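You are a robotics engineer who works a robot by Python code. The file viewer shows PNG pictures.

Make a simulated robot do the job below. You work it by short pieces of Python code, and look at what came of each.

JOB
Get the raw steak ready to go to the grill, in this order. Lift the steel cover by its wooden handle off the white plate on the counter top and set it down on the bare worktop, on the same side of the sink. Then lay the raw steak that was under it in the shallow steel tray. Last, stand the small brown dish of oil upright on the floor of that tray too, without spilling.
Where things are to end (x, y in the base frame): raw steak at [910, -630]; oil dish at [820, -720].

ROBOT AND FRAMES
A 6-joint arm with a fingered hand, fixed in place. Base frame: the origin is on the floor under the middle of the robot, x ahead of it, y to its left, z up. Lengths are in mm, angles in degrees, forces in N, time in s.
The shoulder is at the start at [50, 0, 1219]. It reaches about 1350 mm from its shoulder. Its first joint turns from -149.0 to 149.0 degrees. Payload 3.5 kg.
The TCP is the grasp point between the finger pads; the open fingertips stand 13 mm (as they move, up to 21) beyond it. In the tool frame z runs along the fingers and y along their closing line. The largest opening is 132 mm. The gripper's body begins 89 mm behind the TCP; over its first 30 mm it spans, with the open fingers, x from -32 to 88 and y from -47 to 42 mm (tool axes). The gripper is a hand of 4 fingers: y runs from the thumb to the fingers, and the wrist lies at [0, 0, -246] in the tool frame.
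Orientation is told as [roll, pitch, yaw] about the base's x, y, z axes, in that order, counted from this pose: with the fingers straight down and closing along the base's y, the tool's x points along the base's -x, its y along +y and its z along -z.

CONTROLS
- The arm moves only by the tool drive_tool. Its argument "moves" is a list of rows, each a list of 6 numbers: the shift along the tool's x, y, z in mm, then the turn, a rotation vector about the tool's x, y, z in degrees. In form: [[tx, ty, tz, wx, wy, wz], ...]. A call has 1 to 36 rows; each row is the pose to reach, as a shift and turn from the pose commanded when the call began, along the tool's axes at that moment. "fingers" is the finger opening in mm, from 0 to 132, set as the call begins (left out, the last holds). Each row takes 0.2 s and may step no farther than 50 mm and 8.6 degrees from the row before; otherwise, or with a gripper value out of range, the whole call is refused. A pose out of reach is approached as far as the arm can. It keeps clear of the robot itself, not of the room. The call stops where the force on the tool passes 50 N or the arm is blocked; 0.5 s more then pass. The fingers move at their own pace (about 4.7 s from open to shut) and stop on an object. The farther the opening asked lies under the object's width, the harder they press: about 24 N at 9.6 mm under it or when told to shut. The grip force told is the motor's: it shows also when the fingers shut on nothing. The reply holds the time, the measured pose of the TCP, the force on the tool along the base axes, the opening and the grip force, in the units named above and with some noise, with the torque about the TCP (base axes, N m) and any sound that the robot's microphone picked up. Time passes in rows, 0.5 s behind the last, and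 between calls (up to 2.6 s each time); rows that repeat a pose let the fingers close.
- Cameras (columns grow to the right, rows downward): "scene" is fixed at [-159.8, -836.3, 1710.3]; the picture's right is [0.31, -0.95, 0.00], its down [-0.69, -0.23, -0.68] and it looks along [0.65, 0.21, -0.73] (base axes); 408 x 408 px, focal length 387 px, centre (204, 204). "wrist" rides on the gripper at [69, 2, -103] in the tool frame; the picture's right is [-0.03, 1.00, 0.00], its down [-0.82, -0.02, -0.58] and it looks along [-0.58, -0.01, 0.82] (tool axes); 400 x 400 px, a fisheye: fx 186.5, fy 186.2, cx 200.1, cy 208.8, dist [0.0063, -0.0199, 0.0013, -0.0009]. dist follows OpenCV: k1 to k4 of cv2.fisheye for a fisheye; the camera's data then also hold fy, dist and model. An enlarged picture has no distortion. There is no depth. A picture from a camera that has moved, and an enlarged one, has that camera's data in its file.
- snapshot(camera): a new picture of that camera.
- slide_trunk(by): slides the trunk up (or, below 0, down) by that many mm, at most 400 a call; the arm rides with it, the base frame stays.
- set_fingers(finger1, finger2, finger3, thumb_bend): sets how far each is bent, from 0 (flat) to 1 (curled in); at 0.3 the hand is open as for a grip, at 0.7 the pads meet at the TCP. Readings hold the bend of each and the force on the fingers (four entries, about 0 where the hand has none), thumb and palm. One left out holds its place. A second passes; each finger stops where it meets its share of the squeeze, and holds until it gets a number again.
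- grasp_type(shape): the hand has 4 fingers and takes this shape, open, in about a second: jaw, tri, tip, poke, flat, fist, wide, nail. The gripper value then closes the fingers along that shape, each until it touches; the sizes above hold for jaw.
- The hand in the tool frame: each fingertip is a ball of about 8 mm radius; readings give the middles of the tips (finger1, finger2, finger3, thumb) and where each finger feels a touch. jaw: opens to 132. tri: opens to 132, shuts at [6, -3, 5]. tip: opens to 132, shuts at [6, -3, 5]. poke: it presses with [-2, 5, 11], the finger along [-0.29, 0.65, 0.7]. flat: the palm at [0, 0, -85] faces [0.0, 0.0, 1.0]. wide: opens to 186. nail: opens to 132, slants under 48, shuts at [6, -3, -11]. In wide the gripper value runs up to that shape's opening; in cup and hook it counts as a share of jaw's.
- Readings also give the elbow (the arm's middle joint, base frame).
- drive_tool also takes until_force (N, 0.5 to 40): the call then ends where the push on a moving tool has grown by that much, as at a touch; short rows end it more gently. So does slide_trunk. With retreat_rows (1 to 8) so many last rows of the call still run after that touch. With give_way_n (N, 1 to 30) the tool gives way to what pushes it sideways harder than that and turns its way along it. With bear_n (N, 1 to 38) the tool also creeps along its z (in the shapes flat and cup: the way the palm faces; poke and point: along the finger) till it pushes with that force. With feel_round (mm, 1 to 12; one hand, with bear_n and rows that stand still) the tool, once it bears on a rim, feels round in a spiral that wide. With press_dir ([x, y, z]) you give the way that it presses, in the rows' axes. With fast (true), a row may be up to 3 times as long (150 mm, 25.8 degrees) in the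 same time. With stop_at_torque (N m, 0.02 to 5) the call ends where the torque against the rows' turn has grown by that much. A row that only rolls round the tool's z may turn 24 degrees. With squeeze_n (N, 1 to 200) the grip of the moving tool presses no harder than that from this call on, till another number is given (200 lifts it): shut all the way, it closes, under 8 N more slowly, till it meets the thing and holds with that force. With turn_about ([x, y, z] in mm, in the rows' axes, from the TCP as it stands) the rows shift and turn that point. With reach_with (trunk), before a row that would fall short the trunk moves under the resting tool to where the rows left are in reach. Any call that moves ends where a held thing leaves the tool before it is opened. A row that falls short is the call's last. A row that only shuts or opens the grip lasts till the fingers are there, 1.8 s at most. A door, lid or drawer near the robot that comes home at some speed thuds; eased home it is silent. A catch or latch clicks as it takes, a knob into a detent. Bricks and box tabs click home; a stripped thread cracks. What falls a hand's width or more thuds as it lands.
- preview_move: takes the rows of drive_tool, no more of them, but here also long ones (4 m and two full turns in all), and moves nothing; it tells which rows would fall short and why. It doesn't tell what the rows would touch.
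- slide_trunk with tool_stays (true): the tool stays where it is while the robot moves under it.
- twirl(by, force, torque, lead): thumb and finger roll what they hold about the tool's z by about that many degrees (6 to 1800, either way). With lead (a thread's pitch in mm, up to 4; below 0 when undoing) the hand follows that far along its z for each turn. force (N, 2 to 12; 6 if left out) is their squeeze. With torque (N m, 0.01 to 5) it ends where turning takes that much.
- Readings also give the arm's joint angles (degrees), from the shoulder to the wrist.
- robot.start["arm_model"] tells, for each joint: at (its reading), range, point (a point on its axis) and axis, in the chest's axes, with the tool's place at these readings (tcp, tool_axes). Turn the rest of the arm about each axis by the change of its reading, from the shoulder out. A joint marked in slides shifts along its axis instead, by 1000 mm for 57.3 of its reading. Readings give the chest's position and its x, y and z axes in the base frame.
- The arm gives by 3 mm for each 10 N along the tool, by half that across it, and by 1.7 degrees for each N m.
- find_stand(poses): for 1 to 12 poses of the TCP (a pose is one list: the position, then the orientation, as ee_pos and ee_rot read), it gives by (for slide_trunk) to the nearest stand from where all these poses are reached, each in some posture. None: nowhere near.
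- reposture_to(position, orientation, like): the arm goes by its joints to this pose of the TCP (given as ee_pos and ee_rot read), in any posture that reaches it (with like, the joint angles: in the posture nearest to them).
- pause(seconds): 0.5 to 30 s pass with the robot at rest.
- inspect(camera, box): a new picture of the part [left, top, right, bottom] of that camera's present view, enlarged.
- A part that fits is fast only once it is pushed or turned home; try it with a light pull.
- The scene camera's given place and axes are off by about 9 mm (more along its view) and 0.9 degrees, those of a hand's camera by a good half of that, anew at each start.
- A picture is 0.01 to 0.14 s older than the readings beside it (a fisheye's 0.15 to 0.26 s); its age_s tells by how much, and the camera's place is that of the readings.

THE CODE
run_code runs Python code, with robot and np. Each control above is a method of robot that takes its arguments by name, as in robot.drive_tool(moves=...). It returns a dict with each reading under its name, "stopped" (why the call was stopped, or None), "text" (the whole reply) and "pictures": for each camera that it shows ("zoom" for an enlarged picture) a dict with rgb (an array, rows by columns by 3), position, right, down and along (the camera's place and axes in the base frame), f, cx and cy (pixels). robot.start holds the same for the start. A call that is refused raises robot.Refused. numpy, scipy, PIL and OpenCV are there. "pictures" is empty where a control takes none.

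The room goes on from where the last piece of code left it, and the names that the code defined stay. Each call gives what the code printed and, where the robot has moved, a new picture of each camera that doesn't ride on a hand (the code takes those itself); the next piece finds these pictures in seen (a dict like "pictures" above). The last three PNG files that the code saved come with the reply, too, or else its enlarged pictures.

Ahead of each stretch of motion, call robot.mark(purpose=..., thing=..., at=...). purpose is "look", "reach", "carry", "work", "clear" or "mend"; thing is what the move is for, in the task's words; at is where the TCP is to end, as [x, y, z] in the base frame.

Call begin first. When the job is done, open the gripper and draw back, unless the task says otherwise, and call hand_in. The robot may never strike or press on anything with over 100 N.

Request:
begin()

```text
The code runs in /workdir/runs/start0.
clock: 0.0
ee_pos: [960.5, 83.7, 973.7]
ee_rot: [0.0, 0.1, 0.0]
wrist_force: [0.2, 0.0, -0.6]
ft_torque: [0.0, -0.01, 0.0]
opening: 131.7
finger_force: 0.0
shape: jaw
bend: [0.3, 0.3, 0.3, 0.3]
finger forces: [0.0, 0.0, 0.1, 0.0, 0.0, 0.1]
fingertips: [[18.0, 74.4, 5.3], [-17.8, 73.9, 5.4], [-17.7, -73.8, 6.0], [18.1, -73.8, 4.8]]
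joint angles: [-5.2, 0.0, 10.6, 14.3, 0.0, -90.0, -84.8]
elbow: [861.6, 75.9, 1217.7]
trunk travel left (down, up): [-884.0, 86.0]
chest position: [-0.9, 0.3, 1219.9]
chest axes: [[1.0, 0.0, 0.0], [0.0, 1.0, 0.0], [0.0, 0.0, 1.0]]
at 0 s; pictures: scene
```

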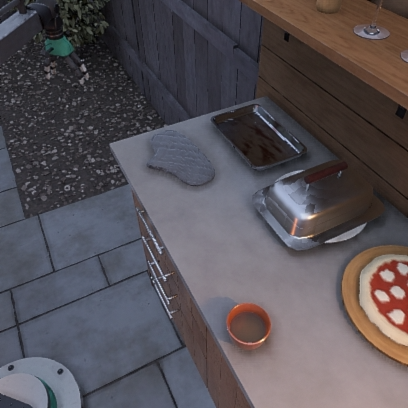

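```python
import json
from PIL import Image
s=robot.start
for k,v in s.items():
    if k not in('pictures','text'): print(k,v)
for c,p in s['pictures'].items():
    print(c,{k:v for k,v in p.items() if k!='rgb'})
def save(p,name,sc=1):
    im=Image.fromarray(np.asarray(p['rgb']).astype(np.uint8))
    if sc!=1: im=im.resize((int(im.width*sc),int(im.height*sc)),Image.LANCZOS)
    im.save(name)
S0=robot.snapshot(camera='scene')['pictures']['scene']
save(S0,'s0.png',2.5)
W0=robot.snapshot(camera='wrist')['pictures']['wrist']
print({k:v for k,v in W0.items() if k!='rgb'})
save(W0,'w0.png',2.5)
```

```text
stopped None
clock 0.0
ee_pos [960.5, 83.7, 973.7]
ee_rot [0.0, 0.1, 0.0]
wrist_force [0.2, 0.0, -0.6]
ft_torque [0.0, -0.01, 0.0]
opening 131.7
finger_force 0.0
shape jaw
bend [0.3, 0.3, 0.3, 0.3]
finger forces [0.0, 0.0, 0.1, 0.0, 0.0, 0.1]
fingertips [[18.0, 74.4, 5.3], [-17.8, 73.9, 5.4], [-17.7, -73.8, 6.0], [18.1, -73.8, 4.8]]
joint angles [-5.2, 0.0, 10.6, 14.3, 0.0, -90.0, -84.8]
elbow [861.6, 75.9, 1217.7]
trunk travel left (down, up) [-884.0, 86.0]
chest position [-0.9, 0.3, 1219.9]
chest axes [[1.0, 0.0, 0.0], [0.0, 1.0, 0.0], [0.0, 0.0, 1.0]]
arm_model {'at': [-5.24, 0.01, 10.64, 14.3, -0.01, -90.0, -84.75], 'range': [[-147.0, 147.0], [0.0, 0.0], [0.0, 18.0], [0.0, 18.0], [-164.0, 164.0], [-115.0, 115.0], [-172.0, 172.0]], 'point': [[50.0, 0.0, -110.0], [50.0, 0.0, 0.0], [593.4, 49.9, 0.0], [861.9, 74.5, 0.0], [861.9, 74.5, 0.0], [961.5, 83.6, 0.0], [961.5, 83.6, -65.0]], 'axis': [[0.0, 0.0, -1.0], [0.0, 0.0, 0.0], [0.9958, 0.0914, 0.0], [0.9958, 0.0914, 0.0], [0.9958, 0.0914, 0.0], [0.0914, -0.9958, 0.0001], [0.0, -0.0001, -1.0]], 'slides': [False, False, True, True, False, False, False], 'tcp': [961.4, 83.6, -246.3], 'tool_axes': [[-1.0, 0.0, 0.0], [0.0, 1.0,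 -0.0001], [0.0, -0.0001, -1.0]]}
scene {'position': array([-159.8, -836.3, 1710.3]), 'right': array([ 0.3089, -0.9511,  0.    ]), 'down': array([-0.6936, -0.2252, -0.6843]), 'along': array([ 0.6508,  0.2113, -0.7292]), 'f': 387.3, 'cx': 204.0, 'cy': 204.0, 'age_s': 0.124}
wrist {'position': array([ 892.8,   85.9, 1076.4]), 'right': array([ 2.520e-02,  9.997e-01, -4.000e-04]), 'down': array([ 0.8161, -0.0203,  0.5776]), 'along': array([ 0.5774, -0.0148, -0.8163]), 'f': 186.5, 'cx': 200.1, 'cy': 208.8, 'fy': 186.2, 'dist': array([ 0.0063, -0.0199,  0.0013, -0.0009]), 'model': 'fisheye', 'age_s': 0.239}
{'position': array([ 892.8,   85.9, 1076.4]), 'right': array([ 2.520e-02,  9.997e-01, -4.000e-04]), 'down': array([ 0.8161, -0.0203,  0.5776]), 'along': array([ 0.5774, -0.0148, -0.8163]), 'f': 186.5, 'cx': 200.1, 'cy': 208.8, 'fy': 186.2, 'dist': array([ 0.0063, -0.0199,  0.0013, -0.0009]), 'model': 'fisheye', 'age_s': 0.239}
at 0 s; pictures: s0.png, w0.png
```

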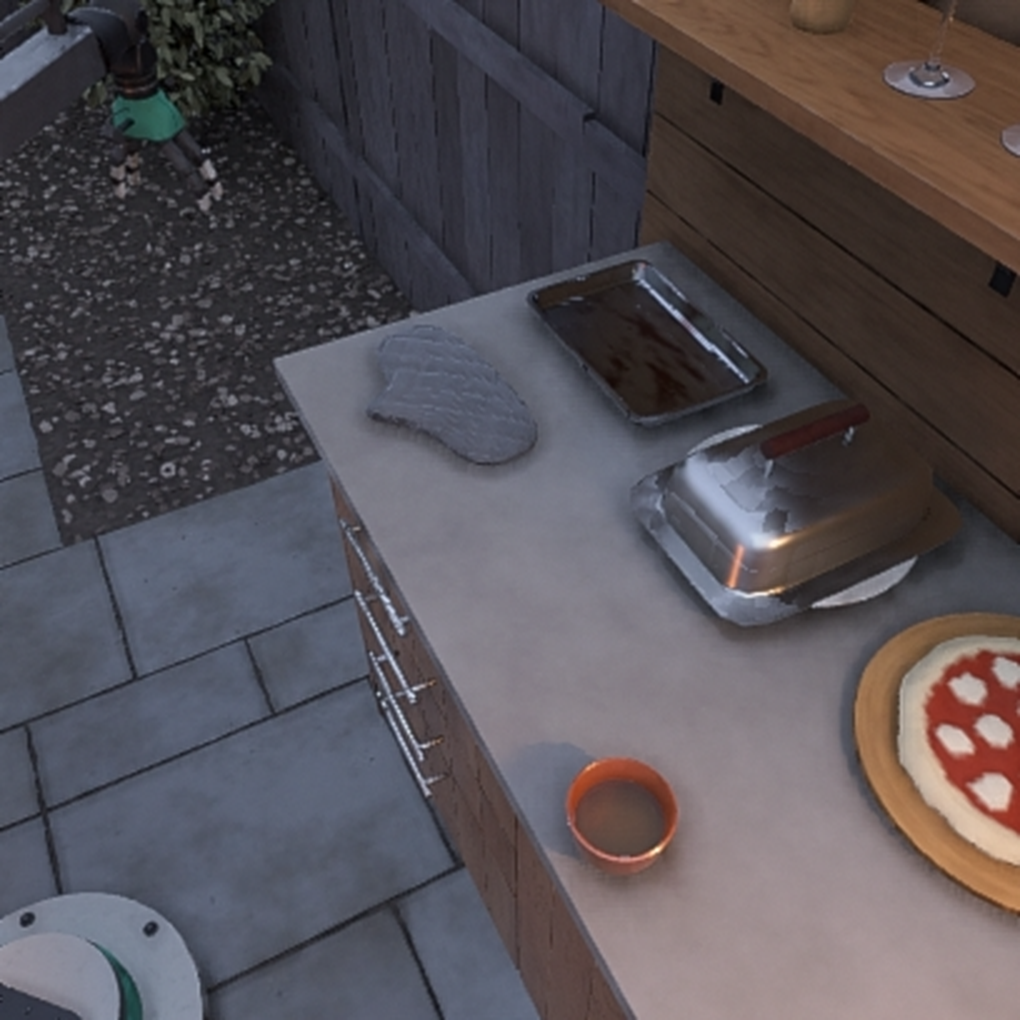

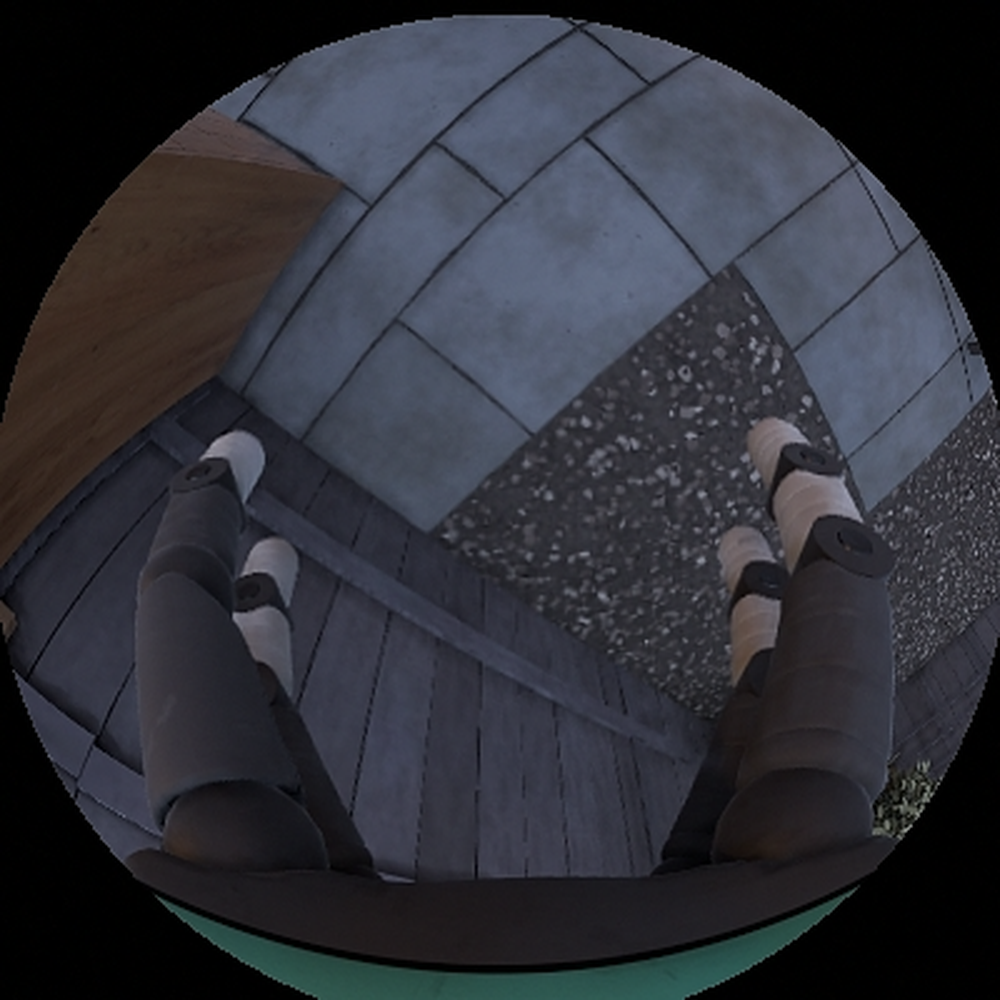

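```python
def insp(cam,box,name,sc=1):
    p=robot.inspect(camera=cam,box=box)['pictures']['zoom']
    save(p,name,sc); print(name,p['rgb'].shape,{k:v for k,v in p.items() if k!='rgb'})
    return p
Zc=insp('scene',[245,135,395,285],'zc.png',2)
Zt=insp('scene',[200,85,320,205],'zt.png',2)
Zd=insp('scene',[210,290,285,365],'zd.png',2)
```

```text
zc.png (408, 408, 3) {'position': array([-159.8, -836.3, 1710.3]), 'right': array([ 0.3089, -0.9511,  0.    ]), 'down': array([-0.6936, -0.2252, -0.6843]), 'along': array([ 0.6508,  0.2113, -0.7292]), 'f': 1053.4, 'cx': -111.5, 'cy': 187.7, 'age_s': 0.124}
zt.png (408, 408, 3) {'position': array([-159.8, -836.3, 1710.3]), 'right': array([ 0.3089, -0.9511,  0.    ]), 'down': array([-0.6936, -0.2252, -0.6843]), 'along': array([ 0.6508,  0.2113, -0.7292]), 'f': 1316.8, 'cx': 13.6, 'cy': 404.6, 'age_s': 0.124}
zd.png (408, 408, 3) {'position': array([-159.8, -836.3, 1710.3]), 'right': array([ 0.3089, -0.9511,  0.    ]), 'down': array([-0.6936, -0.2252, -0.6843]), 'along': array([ 0.6508,  0.2113, -0.7292]), 'f': 2106.8, 'cx': -32.6, 'cy': -467.8, 'age_s': 0.124}
at 0 s; pictures: zc.png, zt.png, zd.png
```

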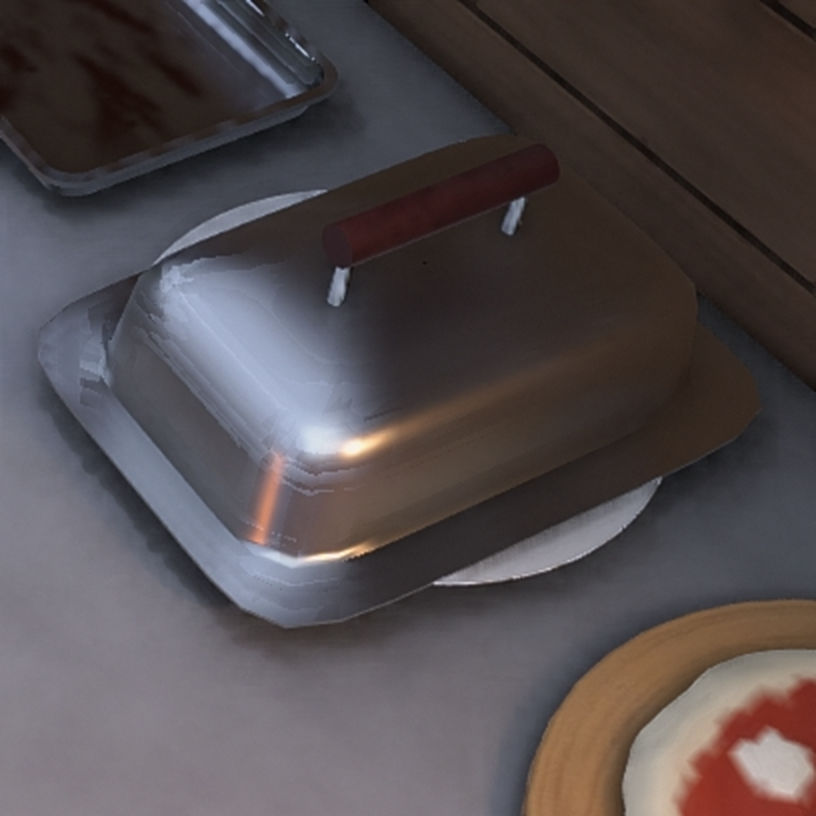

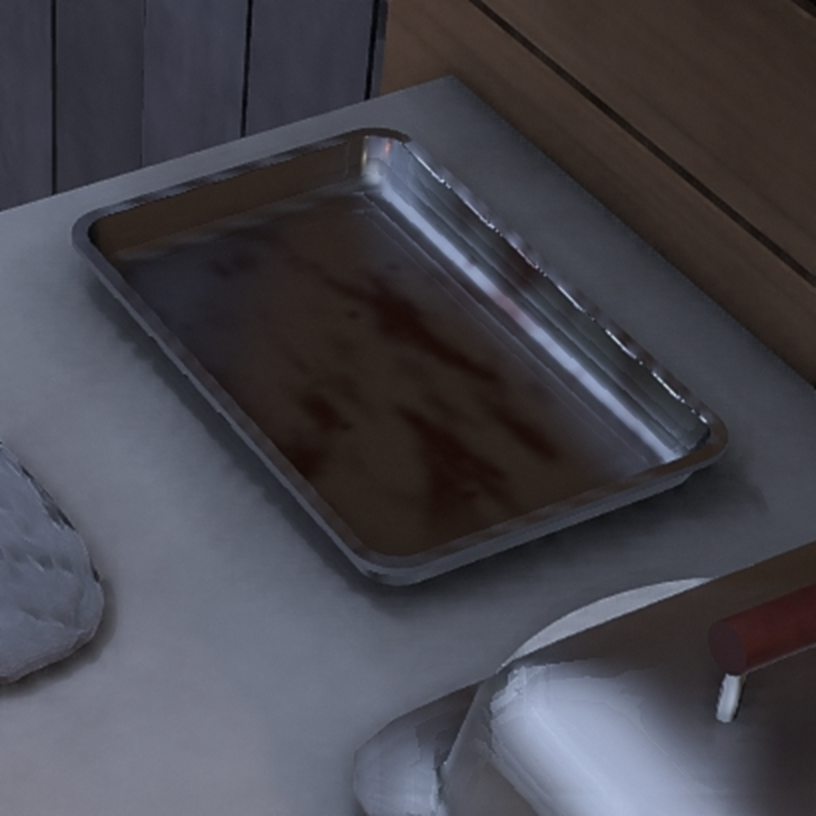

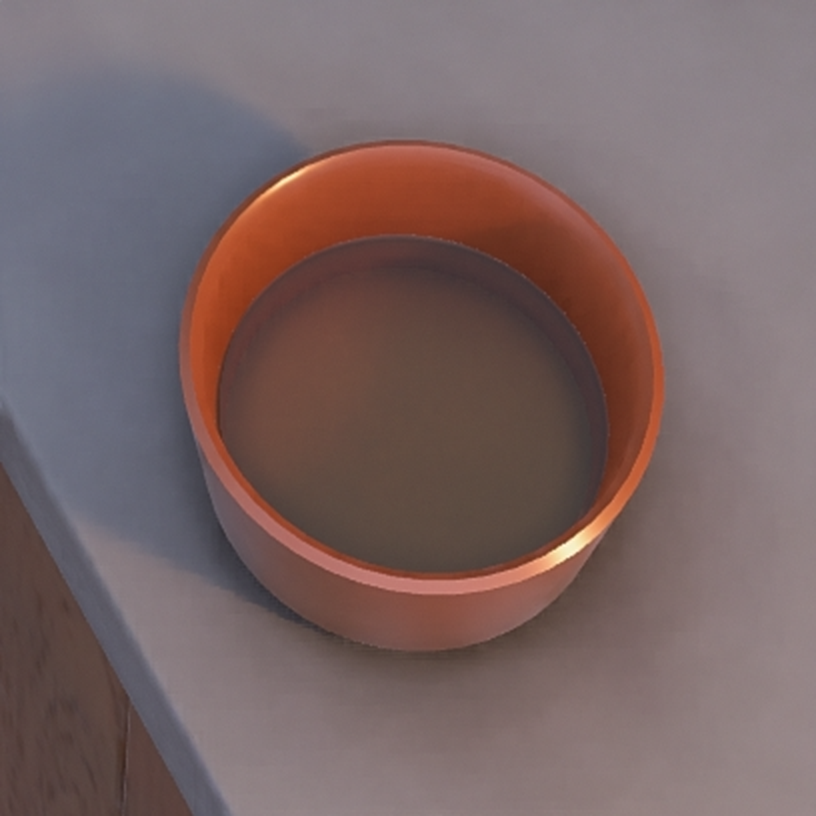

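```python
import cv2
from scipy.spatial.transform import Rotation as Rot
def ray(p,u,v):
    if p.get('model')=='fisheye':
        K=np.array([[p['f'],0,p['cx']],[0,p['fy'],p['cy']],[0,0,1.]])
        x=(u-p['cx'])/p['f'];y=(v-p['cy'])/p['fy']; td=np.hypot(x,y); t=td;k=p['dist']
        for _ in range(30):
            t=td/(1+k[0]*t**2+k[1]*t**4+k[2]*t**6+k[3]*t**8)
        d=np.array([np.sin(t)*x/max(td,1e-9),np.sin(t)*y/max(td,1e-9),np.cos(t)])
    else:
        d=np.array([(u-p['cx'])/p['f'],(v-p['cy'])/p.get('fy',p['f']),1.])
    r=d[0]*np.array(p['right'])+d[1]*np.array(p['down'])+d[2]*np.array(p['along'])
    return np.array(p['position'],float),r/np.linalg.norm(r)
def atz(p,u,v,z):
    o,r=ray(p,u,v); return o+r*(z-o[2])/r[2]
def proj(p,X):
    X=np.asarray(X,float); d=X-np.array(p['position'])
    x=d@np.array(p['right']);y=d@np.array(p['down']);z=d@np.array(p['along'])
    if p.get('model')=='fisheye':
        r=np.hypot(x,y);t=np.arctan2(r,z);k=p['dist'];td=t*(1+k[0]*t**2+k[1]*t**4+k[2]*t**6+k[3]*t**8)
        r=np.maximum(r,1e-9)
        return np.stack([p['cx']+p['f']*td*x/r,p['cy']+p['fy']*td*y/r],-1)
    return np.stack([p['cx']+p['f']*x/z,p['cy']+p.get('fy',p['f'])*y/z],-1)
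def tri(rays):
    A=np.zeros((3,3));b=np.zeros(3)
    for o,r in rays:
        M=np.eye(3)-np.outer(r,r);A+=M;b+=M@o
    X=np.linalg.solve(A,b)
    return X,[round(float(np.linalg.norm(np.cross(X-o,r))),1) for o,r in rays]
np.set_printoptions(precision=1,suppress=True)
print('cab bottom corner wrist',atz(W0,342/2.5,183/2.5,0), atz(W0,220/2.5,375/2.5,0),atz(W0,240/2.5,120/2.5,0))
for z in (750,800,850,900,950):
    print(z,'corner',atz(S0,274/2.5,359/2.5,z),'back',atz(S0,665/2.5,241/2.5,z),'front',atz(S0,640/2.5,1019/2.5,z),'tray',atz(Zt,200,175,z+15))
print('tips',[proj(S0,[960.5-x,83.7+y,973.7-5]) for x,y in((18,74),(-18,74),(-18,-74),(18,-74))])
Zh=insp('scene',[25,20,105,100],'zh.png',2)
Zw=insp('wrist',[0,20,200,260],'zw.png',2)
Zs=insp('scene',[220,0,408,188],'zs.png',2)
```

```text
cab bottom corner wrist [ 730.2 -258.8    0. ] [1155.9 -666.9    0. ] [ 483.4 -514.3    0. ]
750 corner [894.9 -98.5 750. ] back [1430.8 -619.7  750. ] front [ 129.2 -867.   750. ] tray [1104.1 -656.6  765. ]
800 corner [ 840.  -136.9  800. ] back [1348.  -630.9  800. ] front [ 114.1 -865.4  800. ] tray [1037.3 -666.1  815. ]
850 corner [ 785.1 -175.3  850. ] back [1265.2 -642.2  850. ] front [  99.1 -863.8  850. ] tray [ 970.4 -675.6  865. ]
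900 corner [ 730.2 -213.8  900. ] back [1182.4 -653.5  900. ] front [  84.  -862.2  900. ] tray [ 903.6 -685.1  915. ]
950 corner [ 675.2 -252.2  950. ] back [1099.6 -664.8  950. ] front [  69.  -860.6  950. ] tray [ 836.7 -694.6  965. ]
tips [array([44.4, 77.1]), array([49.8, 72.6]), array([83.9, 78.7]), array([78.9, 83.4])]
zh.png (408, 408, 3) {'position': array([-159.8, -836.3, 1710.3]), 'right': array([ 0.3, -1. ,  0. ]), 'down': array([-0.7, -0.2, -0.7]), 'along': array([ 0.7,  0.2, -0.7]), 'f': 1975.2, 'cx': 912.9, 'cy': 938.4, 'age_s': 0.124}
zw.png (400, 400, 3) {'position': array([ 892.8,   85.9, 1076.4]), 'right': array([ 0.,  1., -0.]), 'down': array([ 0.8, -0. ,  0.6]), 'along': array([ 0.6, -0. , -0.8]), 'f': 93.2, 'cx': 199.8, 'cy': 199.8, 'age_s': 0.239}
zs.png (408, 408, 3) {'position': array([-159.8, -836.3, 1710.3]), 'right': array([ 0.3, -1. ,  0. ]), 'down': array([-0.7, -0.2, -0.7]), 'along': array([ 0.7,  0.2, -0.7]), 'f': 840.5, 'cx': -34.7, 'cy': 442.7, 'age_s': 0.124}
at 0 s; pictures: zh.png, zw.png, zs.png
```

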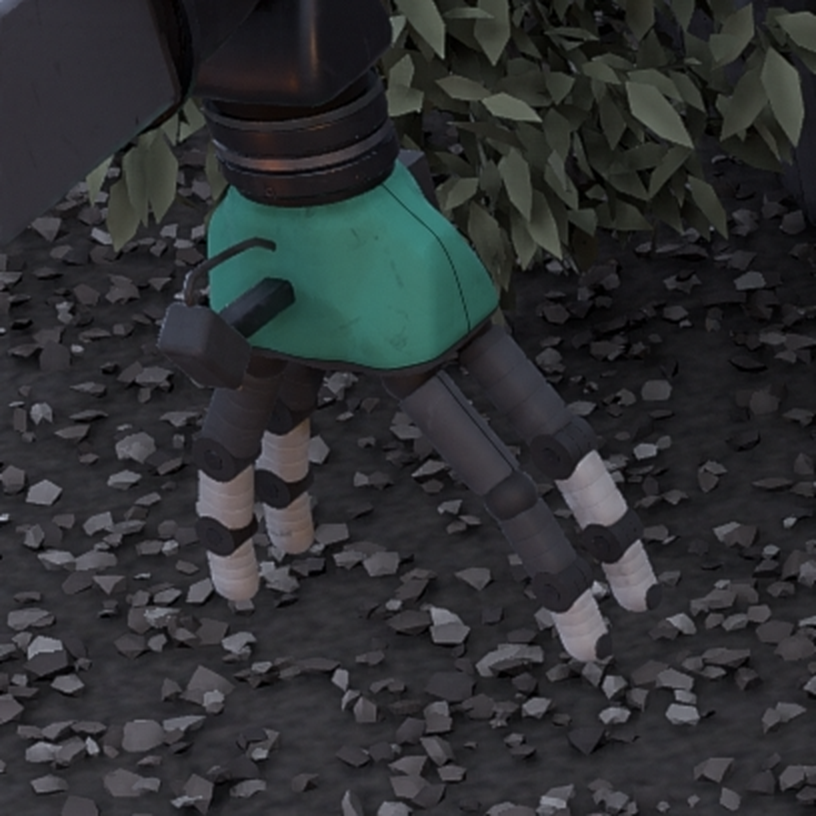

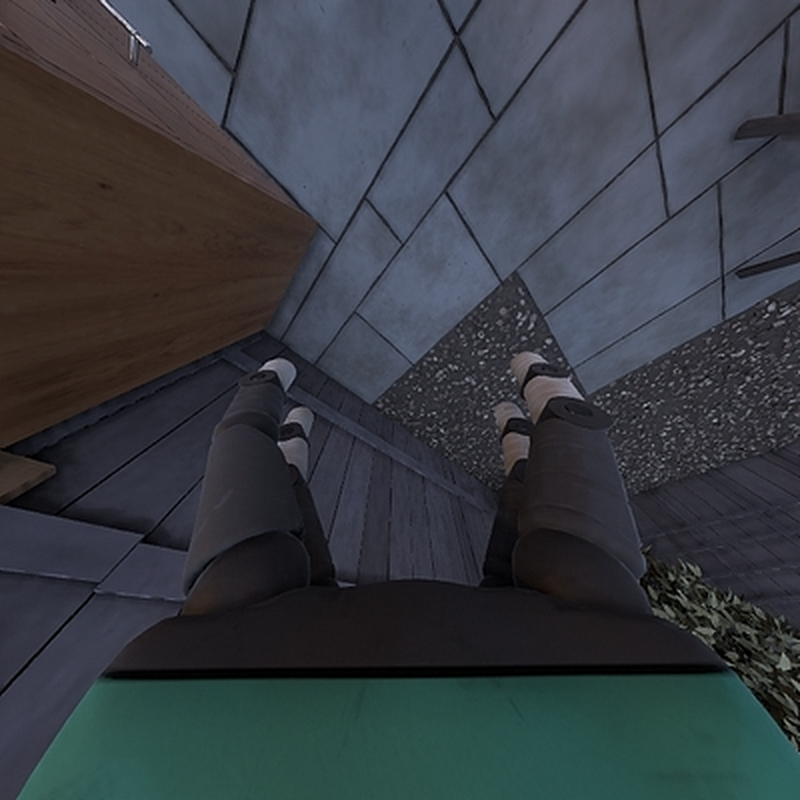

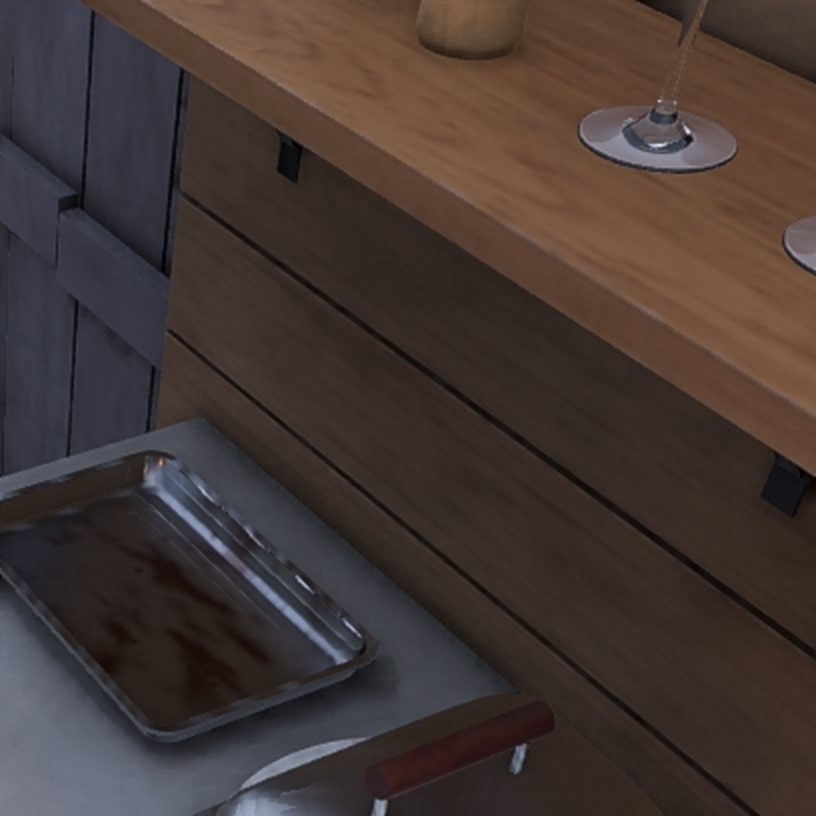

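```python
ZC=915
c0=atz(S0,274/2.5,359/2.5,ZC); c1=atz(Zt,450/2,75/2,ZC); c2=atz(S0,640/2.5,1019/2.5,ZC); c3=atz(Zc,816/2,390/2,ZC)
a=(c2-c0);a/=np.linalg.norm(a); n=np.array([-a[1],a[0],0])
print(c0,c1,c2,c3,a*100,n*100,(c1-c0)@n,(c3-c0)@n,(c1-c0)@a)
def loc(X): return np.array([(X-c0)@a,(X-c0)@n,X[2]])
def atwall(p,u,v,d):
    o,r=ray(p,u,v); t=(d-(o-c0)@n)/(r@n); return o+r*t
D=(c3-c0)@n
for uv in((640,0),(816,80)): print('shelf back',loc(atwall(Zs,uv[0]/2,uv[1]/2,D)))
zs=atwall(Zs,816/2,80/2,D)[2]
for uv in((130,0),(816,410)): print('shelf front top',loc(atz(Zs,uv[0]/2,uv[1]/2,zs)))
df=loc(atz(Zs,816/2,410/2,zs))[1]
print('front bottom',loc(atwall(Zs,816/2,475/2,df)),loc(atwall(Zs,85/2,5/2,df)))
print('bracket',loc(atwall(Zs,290/2,180/2,D)),loc(atwall(Zs,780/2,510/2,D)))
def topview(p,z,x0,x1,y0,y1,sc,name,grid=50):
    xs=np.arange(x1,x0,-1/sc); ys=np.arange(y1,y0,-1/sc)
    X,Y=np.meshgrid(xs,ys,indexing='ij')
    uv=proj(p,np.stack([X,Y,np.full_like(X,z)],-1)).astype(np.float32)
    im=cv2.remap(np.ascontiguousarray(p['rgb']).astype(np.uint8),uv[...,0]-0.5,uv[...,1]-0.5,cv2.INTER_CUBIC)
    im=np.clip((im/255.)**0.75*255,0,255).astype(np.uint8)
    ov=im.copy()
    for x in range(int(np.ceil(x0/grid)*grid),int(x1)+1,grid):
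        r=int((x1-x)*sc);cv2.line(ov,(0,r),(im.shape[1],r),(0,255,0),1);cv2.putText(im,str(x),(2,r-2),0,0.4,(255,255,0),1);cv2.putText(ov,str(x),(2,r-2),0,0.4,(255,255,0),1)
    for y in range(int(np.ceil(y0/grid)*grid),int(y1)+1,grid):
        c=int((y1-y)*sc);cv2.line(ov,(c,0),(c,im.shape[0]),(0,255,0),1);cv2.putText(im,str(y),(c+2,12),0,0.4,(255,255,0),1);cv2.putText(ov,str(y),(c+2,12),0,0.4,(255,255,0),1)
    im=cv2.addWeighted(im,0.75,ov,0.25,0)
    Image.fromarray(im).save(name)
topview(S0,ZC,0,1250,-1400,-150,0.8,'top.png',100)
```

```text
[ 713.7 -225.3  915. ] [1160.3 -657.   915. ] [  79.5 -861.7  915. ] [  705.3 -1117.3   915. ] [-70.6 -70.8   0. ] [ 70.8 -70.6   0. ] 621.1153920230213 623.6714072951249 -9.477752329656784
shelf back [ 336.   623.7 1363.5]
shelf back [ 462.5  623.7 1364. ]
shelf front top [ 207.1  369.  1364. ]
shelf front top [ 692.1  378.1 1364. ]
front bottom [ 703.2  378.1 1341.4] [ 145.6  378.1 1340.9]
bracket [  58.3  623.7 1151.5] [ 541.1  623.7 1151. ]
at 0 s; pictures: top.png
```

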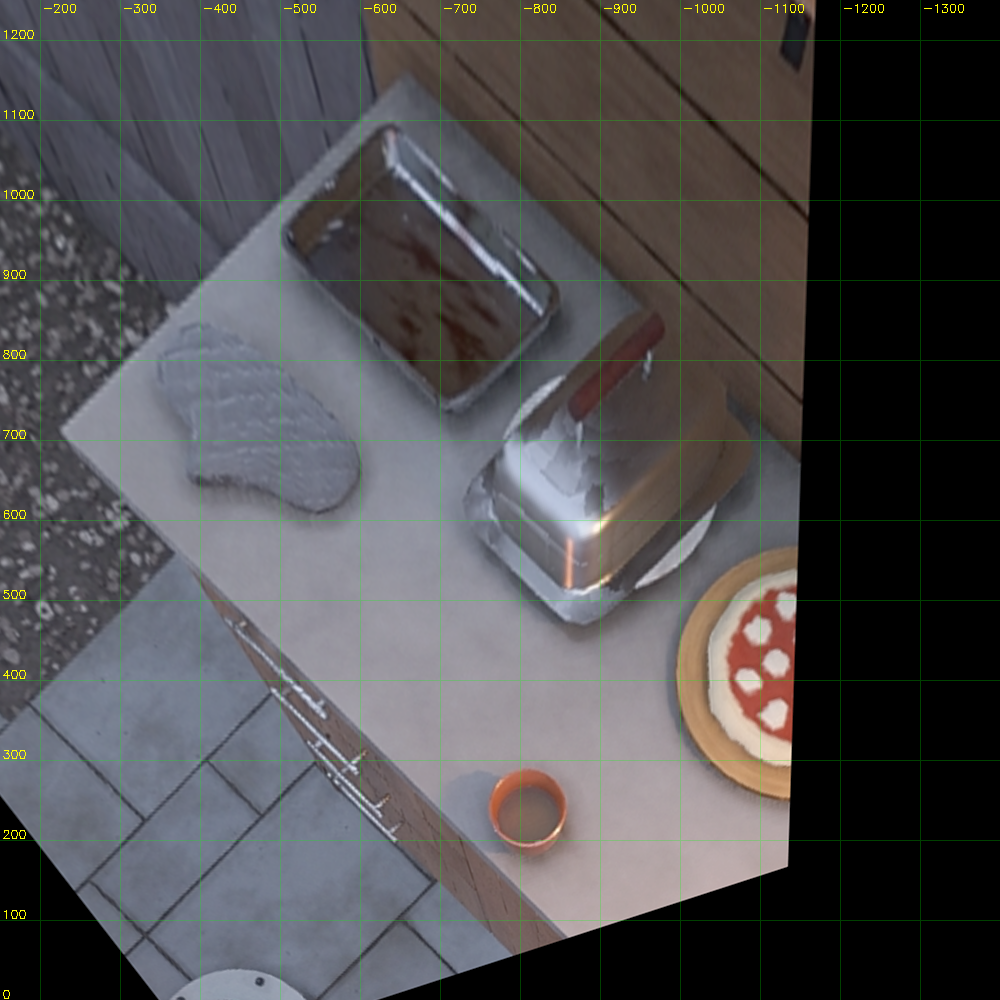

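```python
from scipy.spatial.transform import Slerp
from scipy.interpolate import PchipInterpolator, CubicSpline
R0=np.diag([-1.,1,-1])
def RM(rpy): return Rot.from_euler('xyz',rpy,degrees=True).as_matrix()@R0
def RPY(R): return Rot.from_matrix(R@R0.T).as_euler('xyz',degrees=True)
def W(aa,nn,z): 
    X=c0+aa*a+nn*n; X[2]=z; return X
last=dict(robot.start)
def cur(): return np.array(last['ee_pos'],float),np.array(last['ee_rot'],float)
def path(wps,step=35,astep=6,start=None,ease=True):
    p0,r0=cur() if start is None else start
    Q=np.array([np.r_[p0,r0]]+[np.r_[p,r] for p,r in wps],float)
    d=[max(np.linalg.norm(Q[i+1,:3]-Q[i,:3])/step,np.degrees(Rot.from_matrix(RM(Q[i,3:]).T@RM(Q[i+1,3:])).magnitude())/astep,1e-3) for i in range(len(Q)-1)]
    t=np.r_[0,np.cumsum(d)]
    f=PchipInterpolator(t,Q)
    N=int(np.ceil(t[-1]))
    if ease and N>=2:
        w=np.r_[0.35,0.7,np.ones(max(N-2,0)),0.7,0.35]
    else: w=np.ones(max(N,1))
    u=np.cumsum(w)/w.sum()*t[-1]
    return [(q[:3],q[3:]) for q in f(u)]
def rows(poses,start=None):
    p0,r0=cur() if start is None else start; Ra=RM(r0)
    return [[float(x) for x in np.r_[Ra.T@(p-p0),Rot.from_matrix(Ra.T@RM(r)).as_rotvec(degrees=True)]] for p,r in poses]
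def show(r):
    print(r['text'])
def go(wps,step=35,astep=6,hold=0,ease=True,start=None,**kw):
    global last
    ps=path(wps,step,astep,start=start,ease=ease); ps+= [ps[-1]]*hold
    last=robot.drive_tool(moves=rows(ps,start),**kw); show(last); return last
def snap(cam,name=None,sc=2.5):
    p=robot.snapshot(camera=cam)['pictures'][cam]
    if name: save(p,name,sc)
    return p
wp1=(W(230,190,1065),[0,-20,-42]); print(wp1)
ps=path([([900,-110,1035],[0,-8,-14]),wp1])
print(len(ps)); print(robot.preview_move(moves=rows(ps))['text'])
print(robot.find_stand(poses=[[620,-903,1055,0,-40,-42]]))
print(robot.find_stand(poses=[[620,-903,1110,0,-40,-42]]))
print(robot.find_stand(poses=[[453,-692,1035,0,-40,-135]]))
print(robot.find_stand(poses=[[620,-903,930,0,0,-42]]))
```

```text
(array([ 685.9, -522.3, 1065. ]), [0, -20, -42])
22
would fall short: row 1, 2, 3, 4, 5, 6, 7, 8, 9, 10, 11, 12, 13, 14, 15, 16, 17, 18, 19, 20, 21, 22 (row 1: the arm can't take that pose from this posture; short by 10.0 mm and 1.0 degrees; no clear posture reaches the last pose from here; with reach_with the robot looks for a place from which the rows are in reach)
fingertips at the last pose, as now bent (base frame): [[725.0, -457.0, 1053.0], [750.0, -480.0, 1065.0], [651.0, -590.0, 1065.0], [626.0, -567.0, 1053.0]]
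{'stopped': None, 'text': 'by: None', 'by': None, 'pictures': {}}
{'stopped': None, 'text': 'by: None', 'by': None, 'pictures': {}}
{'stopped': None, 'text': 'by: None', 'by': None, 'pictures': {}}
{'stopped': None, 'text': 'by: None', 'by': None, 'pictures': {}}
at 0 s; pictures: scene
```

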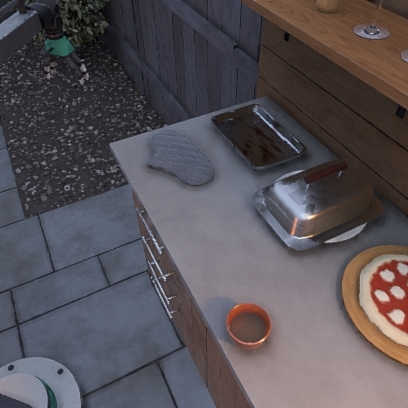

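```python
for m in ([0,0,0,0,0,0],[0,-100,0,0,0,0],[50,0,0,0,0,0],[0,0,-10,0,0,0],[0,0,-30,0,0,0],[0,0,-60,0,0,0],[0,0,30,0,0,0],[0,0,100,0,0,0],[0,0,0,0,10,0],[0,0,0,0,-10,0],[0,0,0,0,-30,0],[0,0,-33,0,-30,0],[0,0,0,10,0,0],[0,0,0,0,0,40]):
    print(m,robot.preview_move(moves=[m])['text'].split('\n')[0])
for P in ([960,84,974,0,0,0],[960,84,1030,0,0,0],[960,84,800,0,0,0],[620,-903,974,0,0,-42],[620,-903,974,0,0,0],[620,-903,974,0,0,138],[453,-692,974,0,0,-42],[453,-692,1030,0,-40,-42],[910,-630,940,0,0,-42],[230,-810,940,0,0,-42]):
    print(P,robot.find_stand(poses=[P])['text'])
print(rows(ps)[:2])
```

```text
[0, 0, 0, 0, 0, 0] every row is in reach
[0, -100, 0, 0, 0, 0] every row is in reach
[50, 0, 0, 0, 0, 0] every row is in reach
[0, 0, -10, 0, 0, 0] would fall short: row 1 (row 1: the arm can't take that pose from this posture; short by 10.0 mm and 0.0 degrees; no clear posture reaches the last pose from here; with reach_with the robot looks for a place from which the rows are in reach)
[0, 0, -30, 0, 0, 0] would fall short: row 1 (row 1: the arm can't take that pose from this posture; short by 30.0 mm and 0.0 degrees; no clear posture reaches the last pose from here; with reach_with the robot looks for a place from which the rows are in reach)
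[0, 0, -60, 0, 0, 0] would fall short: row 1 (row 1: the arm can't take that pose from this posture; short by 60.0 mm and 0.0 degrees; no clear posture reaches the last pose from here; with reach_with the robot looks for a place from which the rows are in reach)
[0, 0, 30, 0, 0, 0] would fall short: row 1 (row 1: the arm can't take that pose from this posture; short by 30.0 mm and 0.0 degrees; no clear posture reaches the last pose from here; with reach_with the robot looks for a place from which the rows are in reach)
[0, 0, 100, 0, 0, 0] would fall short: row 1 (row 1: the arm can't take that pose from this posture; short by 99.0 mm and 0.0 degrees; the last pose is in reach with the trunk moved by -100.0 mm; with reach_with the robot looks for a place from which the rows are in reach)
[0, 0, 0, 0, 10, 0] every row is in reach
[0, 0, 0, 0, -10, 0] every row is in reach
[0, 0, 0, 0, -30, 0] would fall short: row 1 (row 1: the arm can't take that pose from this posture; short by 2.0 mm and 23.0 degrees; no clear posture reaches the last pose from here; it does with the tool turned by [0.0, 30.0, 0.0] degrees about the base axes; with reach_with the robot looks for a place from which the rows are in reach)
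[0, 0, -33, 0, -30, 0] would fall short: row 1 (row 1: the arm can't take that pose from this posture; short by 33.0 mm and 29.0 degrees; another posture of the arm reaches the last pose; with reach_with the robot looks for a place from which the rows are in reach)
[0, 0, 0, 10, 0, 0] every row is in reach
[0, 0, 0, 0, 0, 40] every row is in reach
[960, 84, 974, 0, 0, 0] by: 0.0
[960, 84, 1030, 0, 0, 0] by: None
[960, 84, 800, 0, 0, 0] by: None
[620, -903, 974, 0, 0, -42] by: None
[620, -903, 974, 0, 0, 0] by: None
[620, -903, 974, 0, 0, 138] by: None
[453, -692, 974, 0, 0, -42] by: 0.0
[453, -692, 1030, 0, -40, -42] by: 0.0
[910, -630, 940, 0, 0, -42] by: None
[230, -810, 940, 0, 0, -42] by: None
[[2.7650718669299534, -10.88046319977208, -4.254907080720475, 0.0020662041274498075, -0.49585508945322304, 0.8002653439546932], [8.503466791997448, -32.61816630995652, -12.807053918677706, 0.026781576792940916, -1.4805305349392615, 2.3961144232194505]]
at 0 s; pictures: scene
```

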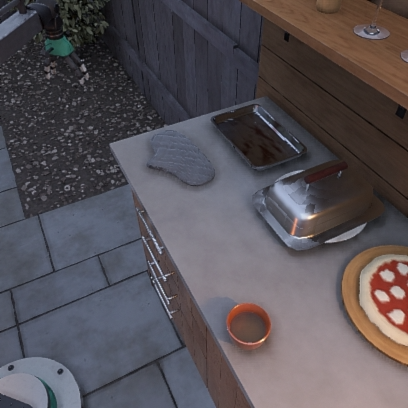

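```python
L=246.3
def wz(p,r): return p[2]-L*RM(r)[2,2]
def level(ps,z0):
    out=[]
    for p,r in ps:
        p=np.array(p,float); p[2]=z0+L*RM(r)[2,2]; out.append((p,r))
    return out
def lev_path(wps,step=35,astep=6,start=None,dz=0):
    p0,r0=cur() if start is None else start
    z0=wz(p0,r0)
    ps=level(path(level([(np.r_[p[0],p[1],0],r) for p,r in wps],z0),step,astep,start=start),z0)
    return ps
def golev(wps,step=35,astep=6,hold=0,start=None,**kw):
    global last
    ps=lev_path(wps,step,astep,start); ps+=[ps[-1]]*hold
    rw=rows(ps,start)
    t=robot.preview_move(moves=rw)['text'].split('\n')[0]; print(len(rw),t)
    if not t.startswith('every'): raise Exception('short')
    last=robot.drive_tool(moves=rw,**kw); show(last); return last
def trunk(by,**kw):
    global last
    last=robot.slide_trunk(by=float(by),**kw); show(last); return last
robot.mark(purpose='reach',thing='steel cover',at=[686,-522,1074])
trunk(85)
golev([([890,-140],[0,-7,-15]),([686,-522],[0,-20,-42])],step=42,fingers=70)
W1=snap('wrist','w1.png'); S1=snap('scene','s1.png')
```

```text
clock: 1.5
ee_pos: [961.8, 83.5, 1056.7]
ee_rot: [0.0, 0.1, 0.0]
wrist_force: [-0.2, 0.1, -0.1]
ft_torque: [0.0, 0.0, -0.01]
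opening: 131.7
finger_force: 0.0
shape: jaw
bend: [0.3, 0.3, 0.3, 0.3]
finger forces: [0.0, 0.1, 0.0, 0.0, 0.0, 0.0]
fingertips: [[18.0, 74.4, 5.3], [-17.8, 73.9, 5.4], [-17.7, -73.8, 6.0], [18.1, -73.8, 4.8]]
joint angles: [-5.2, 0.0, 10.6, 14.3, 0.0, -90.0, -84.8]
elbow: [861.4, 72.3, 1301.1]
trunk travel left (down, up): [-969.0, 1.0]
chest position: [-0.7, 0.2, 1303.1]
chest axes: [[1.0, 0.0, -0.0002], [0.0, 1.0, 0.0], [0.0002, 0.0, 1.0]]
18 every row is in reach
clock: 5.6
ee_pos: [684.3, -523.6, 1071.8]
ee_rot: [0.2, -20.2, -41.8]
wrist_force: [-0.5, 0.0, 0.1]
ft_torque: [0.01, -0.01, 0.02]
opening: 70.1
finger_force: 0.0
shape: jaw
bend: [0.49, 0.49, 0.49, 0.48]
finger forces: [0.0, 0.0, 0.0, 0.0, 0.0, 0.0]
fingertips: [[18.2, 42.8, 5.5], [-18.4, 42.7, 4.4], [-18.1, -42.9, 5.5], [17.7, -42.6, 5.6]]
joint angles: [39.3, 0.0, 5.9, 8.9, -0.7, -69.9, -87.4]
elbow: [543.9, -403.4, 1303.5]
joints allow a turn about the tool's z of: [260.0, -80.0]
trunk travel left (down, up): [-969.0, 1.0]
chest position: [-0.8, 0.2, 1303.2]
chest axes: [[1.0, -0.0001, -0.0001], [0.0001, 1.0, -0.0001], [0.0001, 0.0001, 1.0]]
at 6 s; pictures: scene, w1.png, s1.png
```

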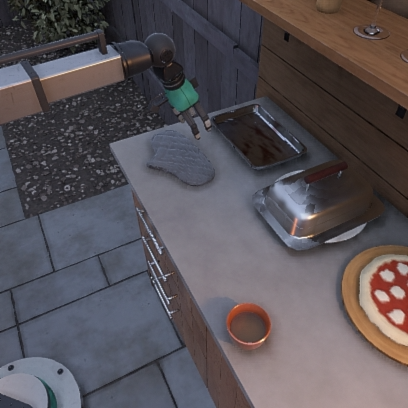

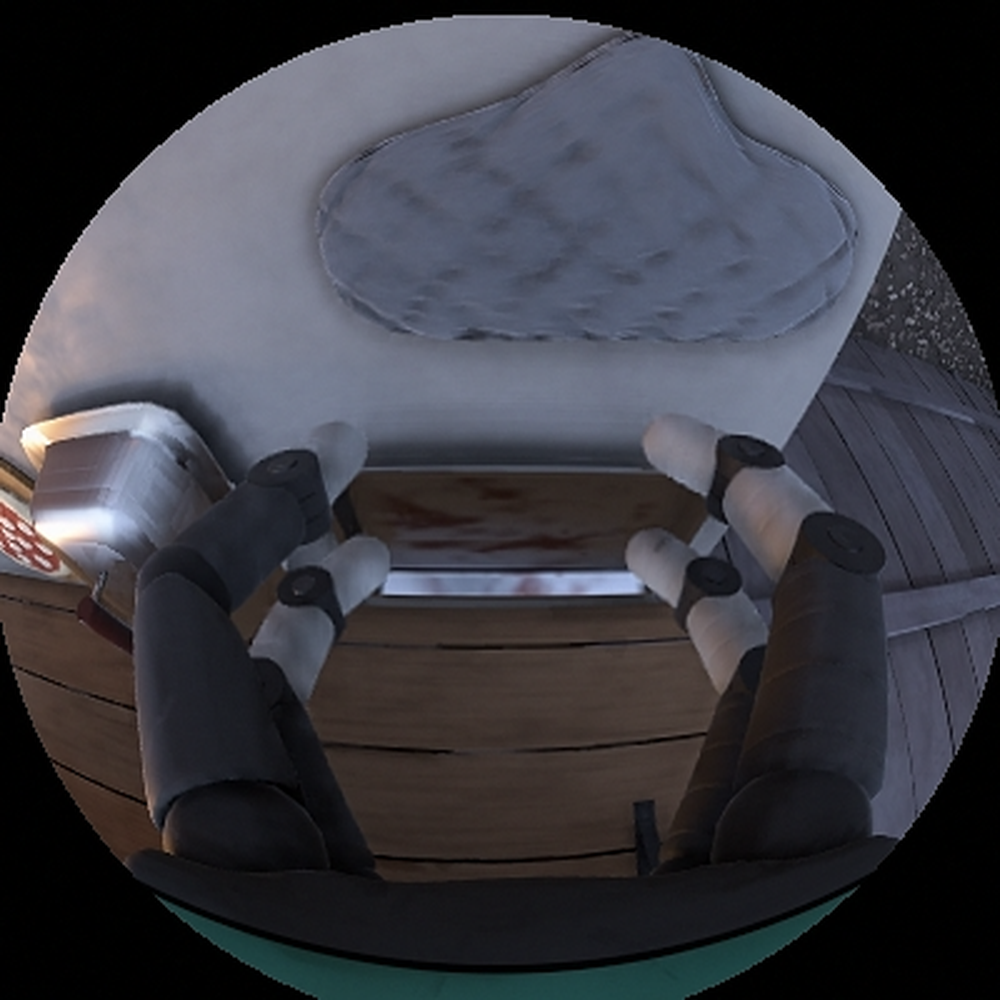

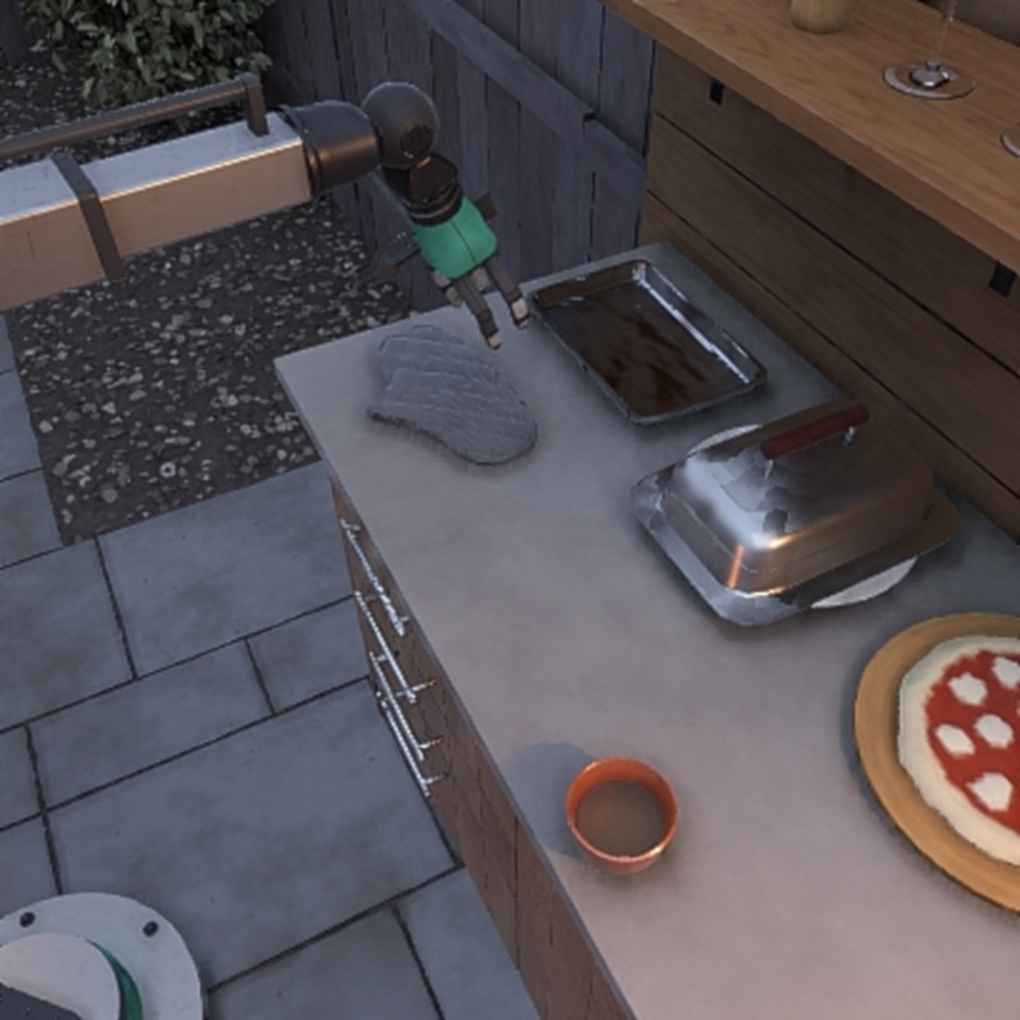

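```python
np.set_printoptions(precision=2,suppress=True)
def bright(p,name,sc=2,g=0.65):
    im=np.clip((np.asarray(p['rgb'])/255.)**g*255,0,255).astype(np.uint8)
    Image.fromarray(im).resize((int(im.shape[1]*sc),int(im.shape[0]*sc)),Image.LANCZOS).save(name)
Z1a=insp('wrist',[5,150,115,270],'z1a.png',2); bright(Z1a,'z1a.png')
Z1h=insp('scene',[125,25,245,145],'z1h.png',2)
P1=dict(last)
def tipsW(r):
    R=RM(r['ee_rot']); return np.array(r['ee_pos'])+np.array(r['fingertips'])@R.T
def mark_pts(p,pts,name,sc=2,rad=None,g=0.7):
    im=np.clip((np.asarray(p['rgb'])/255.)**g*255,0,255).astype(np.uint8)
    im=cv2.resize(im,None,fx=sc,fy=sc,interpolation=cv2.INTER_CUBIC)
    for i,X in enumerate(pts):
        uv=proj(p,X)*sc
        cv2.circle(im,(int(round(uv[0])),int(round(uv[1]))),2,(0,255,0),-1)
        if rad is not None:
            rr=rad[i]*p['f']*sc/((X-p['position'])@p['along']); cv2.circle(im,(int(round(uv[0])),int(round(uv[1]))),int(rr),(0,255,0),1)
    Image.fromarray(im).save(name)
wr=np.array(P1['ee_pos'])-L*RM(P1['ee_rot'])[:,2]
mark_pts(Z1h,list(tipsW(P1))+[wr],'z1h.png',rad=[8]*4+[40])
print(proj(Z1h,np.array(list(tipsW(P1))+[wr]))*2)
Z1t=insp('wrist',[110,130,300,320],'z1t.png',2)
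mark_pts(Z1t,list(tipsW(P1)),'z1t.png',rad=[8]*4)
```

```text
z1a.png (400, 400, 3) {'position': array([ 611.4, -456.5, 1146.2]), 'right': array([0.68, 0.73, 0.01]), 'down': array([ 0.41, -0.4 ,  0.82]), 'along': array([ 0.61, -0.56, -0.57]), 'f': 146.1, 'cx': 313.0, 'cy': 86.6, 'age_s': 0.217}
z1h.png (408, 408, 3) {'position': array([-159.8, -836.3, 1710.3]), 'right': array([ 0.31, -0.95,  0.  ]), 'down': array([-0.69, -0.23, -0.68]), 'along': array([ 0.65,  0.21, -0.73]), 'f': 1316.8, 'cx': 268.6, 'cy': 608.6, 'age_s': 0.136}
[[367.75 664.95]
 [437.72 614.21]
 [540.36 722.14]
 [467.87 772.41]
 [209.79 186.67]]
z1t.png (400, 400, 3) {'position': array([ 611.4, -456.5, 1146.2]), 'right': array([0.68, 0.73, 0.01]), 'down': array([ 0.41, -0.4 ,  0.82]), 'along': array([ 0.61, -0.56, -0.57]), 'f': 306.4, 'cx': 186.9, 'cy': 158.4, 'age_s': 0.217}
at 6 s; pictures: z1a.png, z1h.png, z1t.png
```

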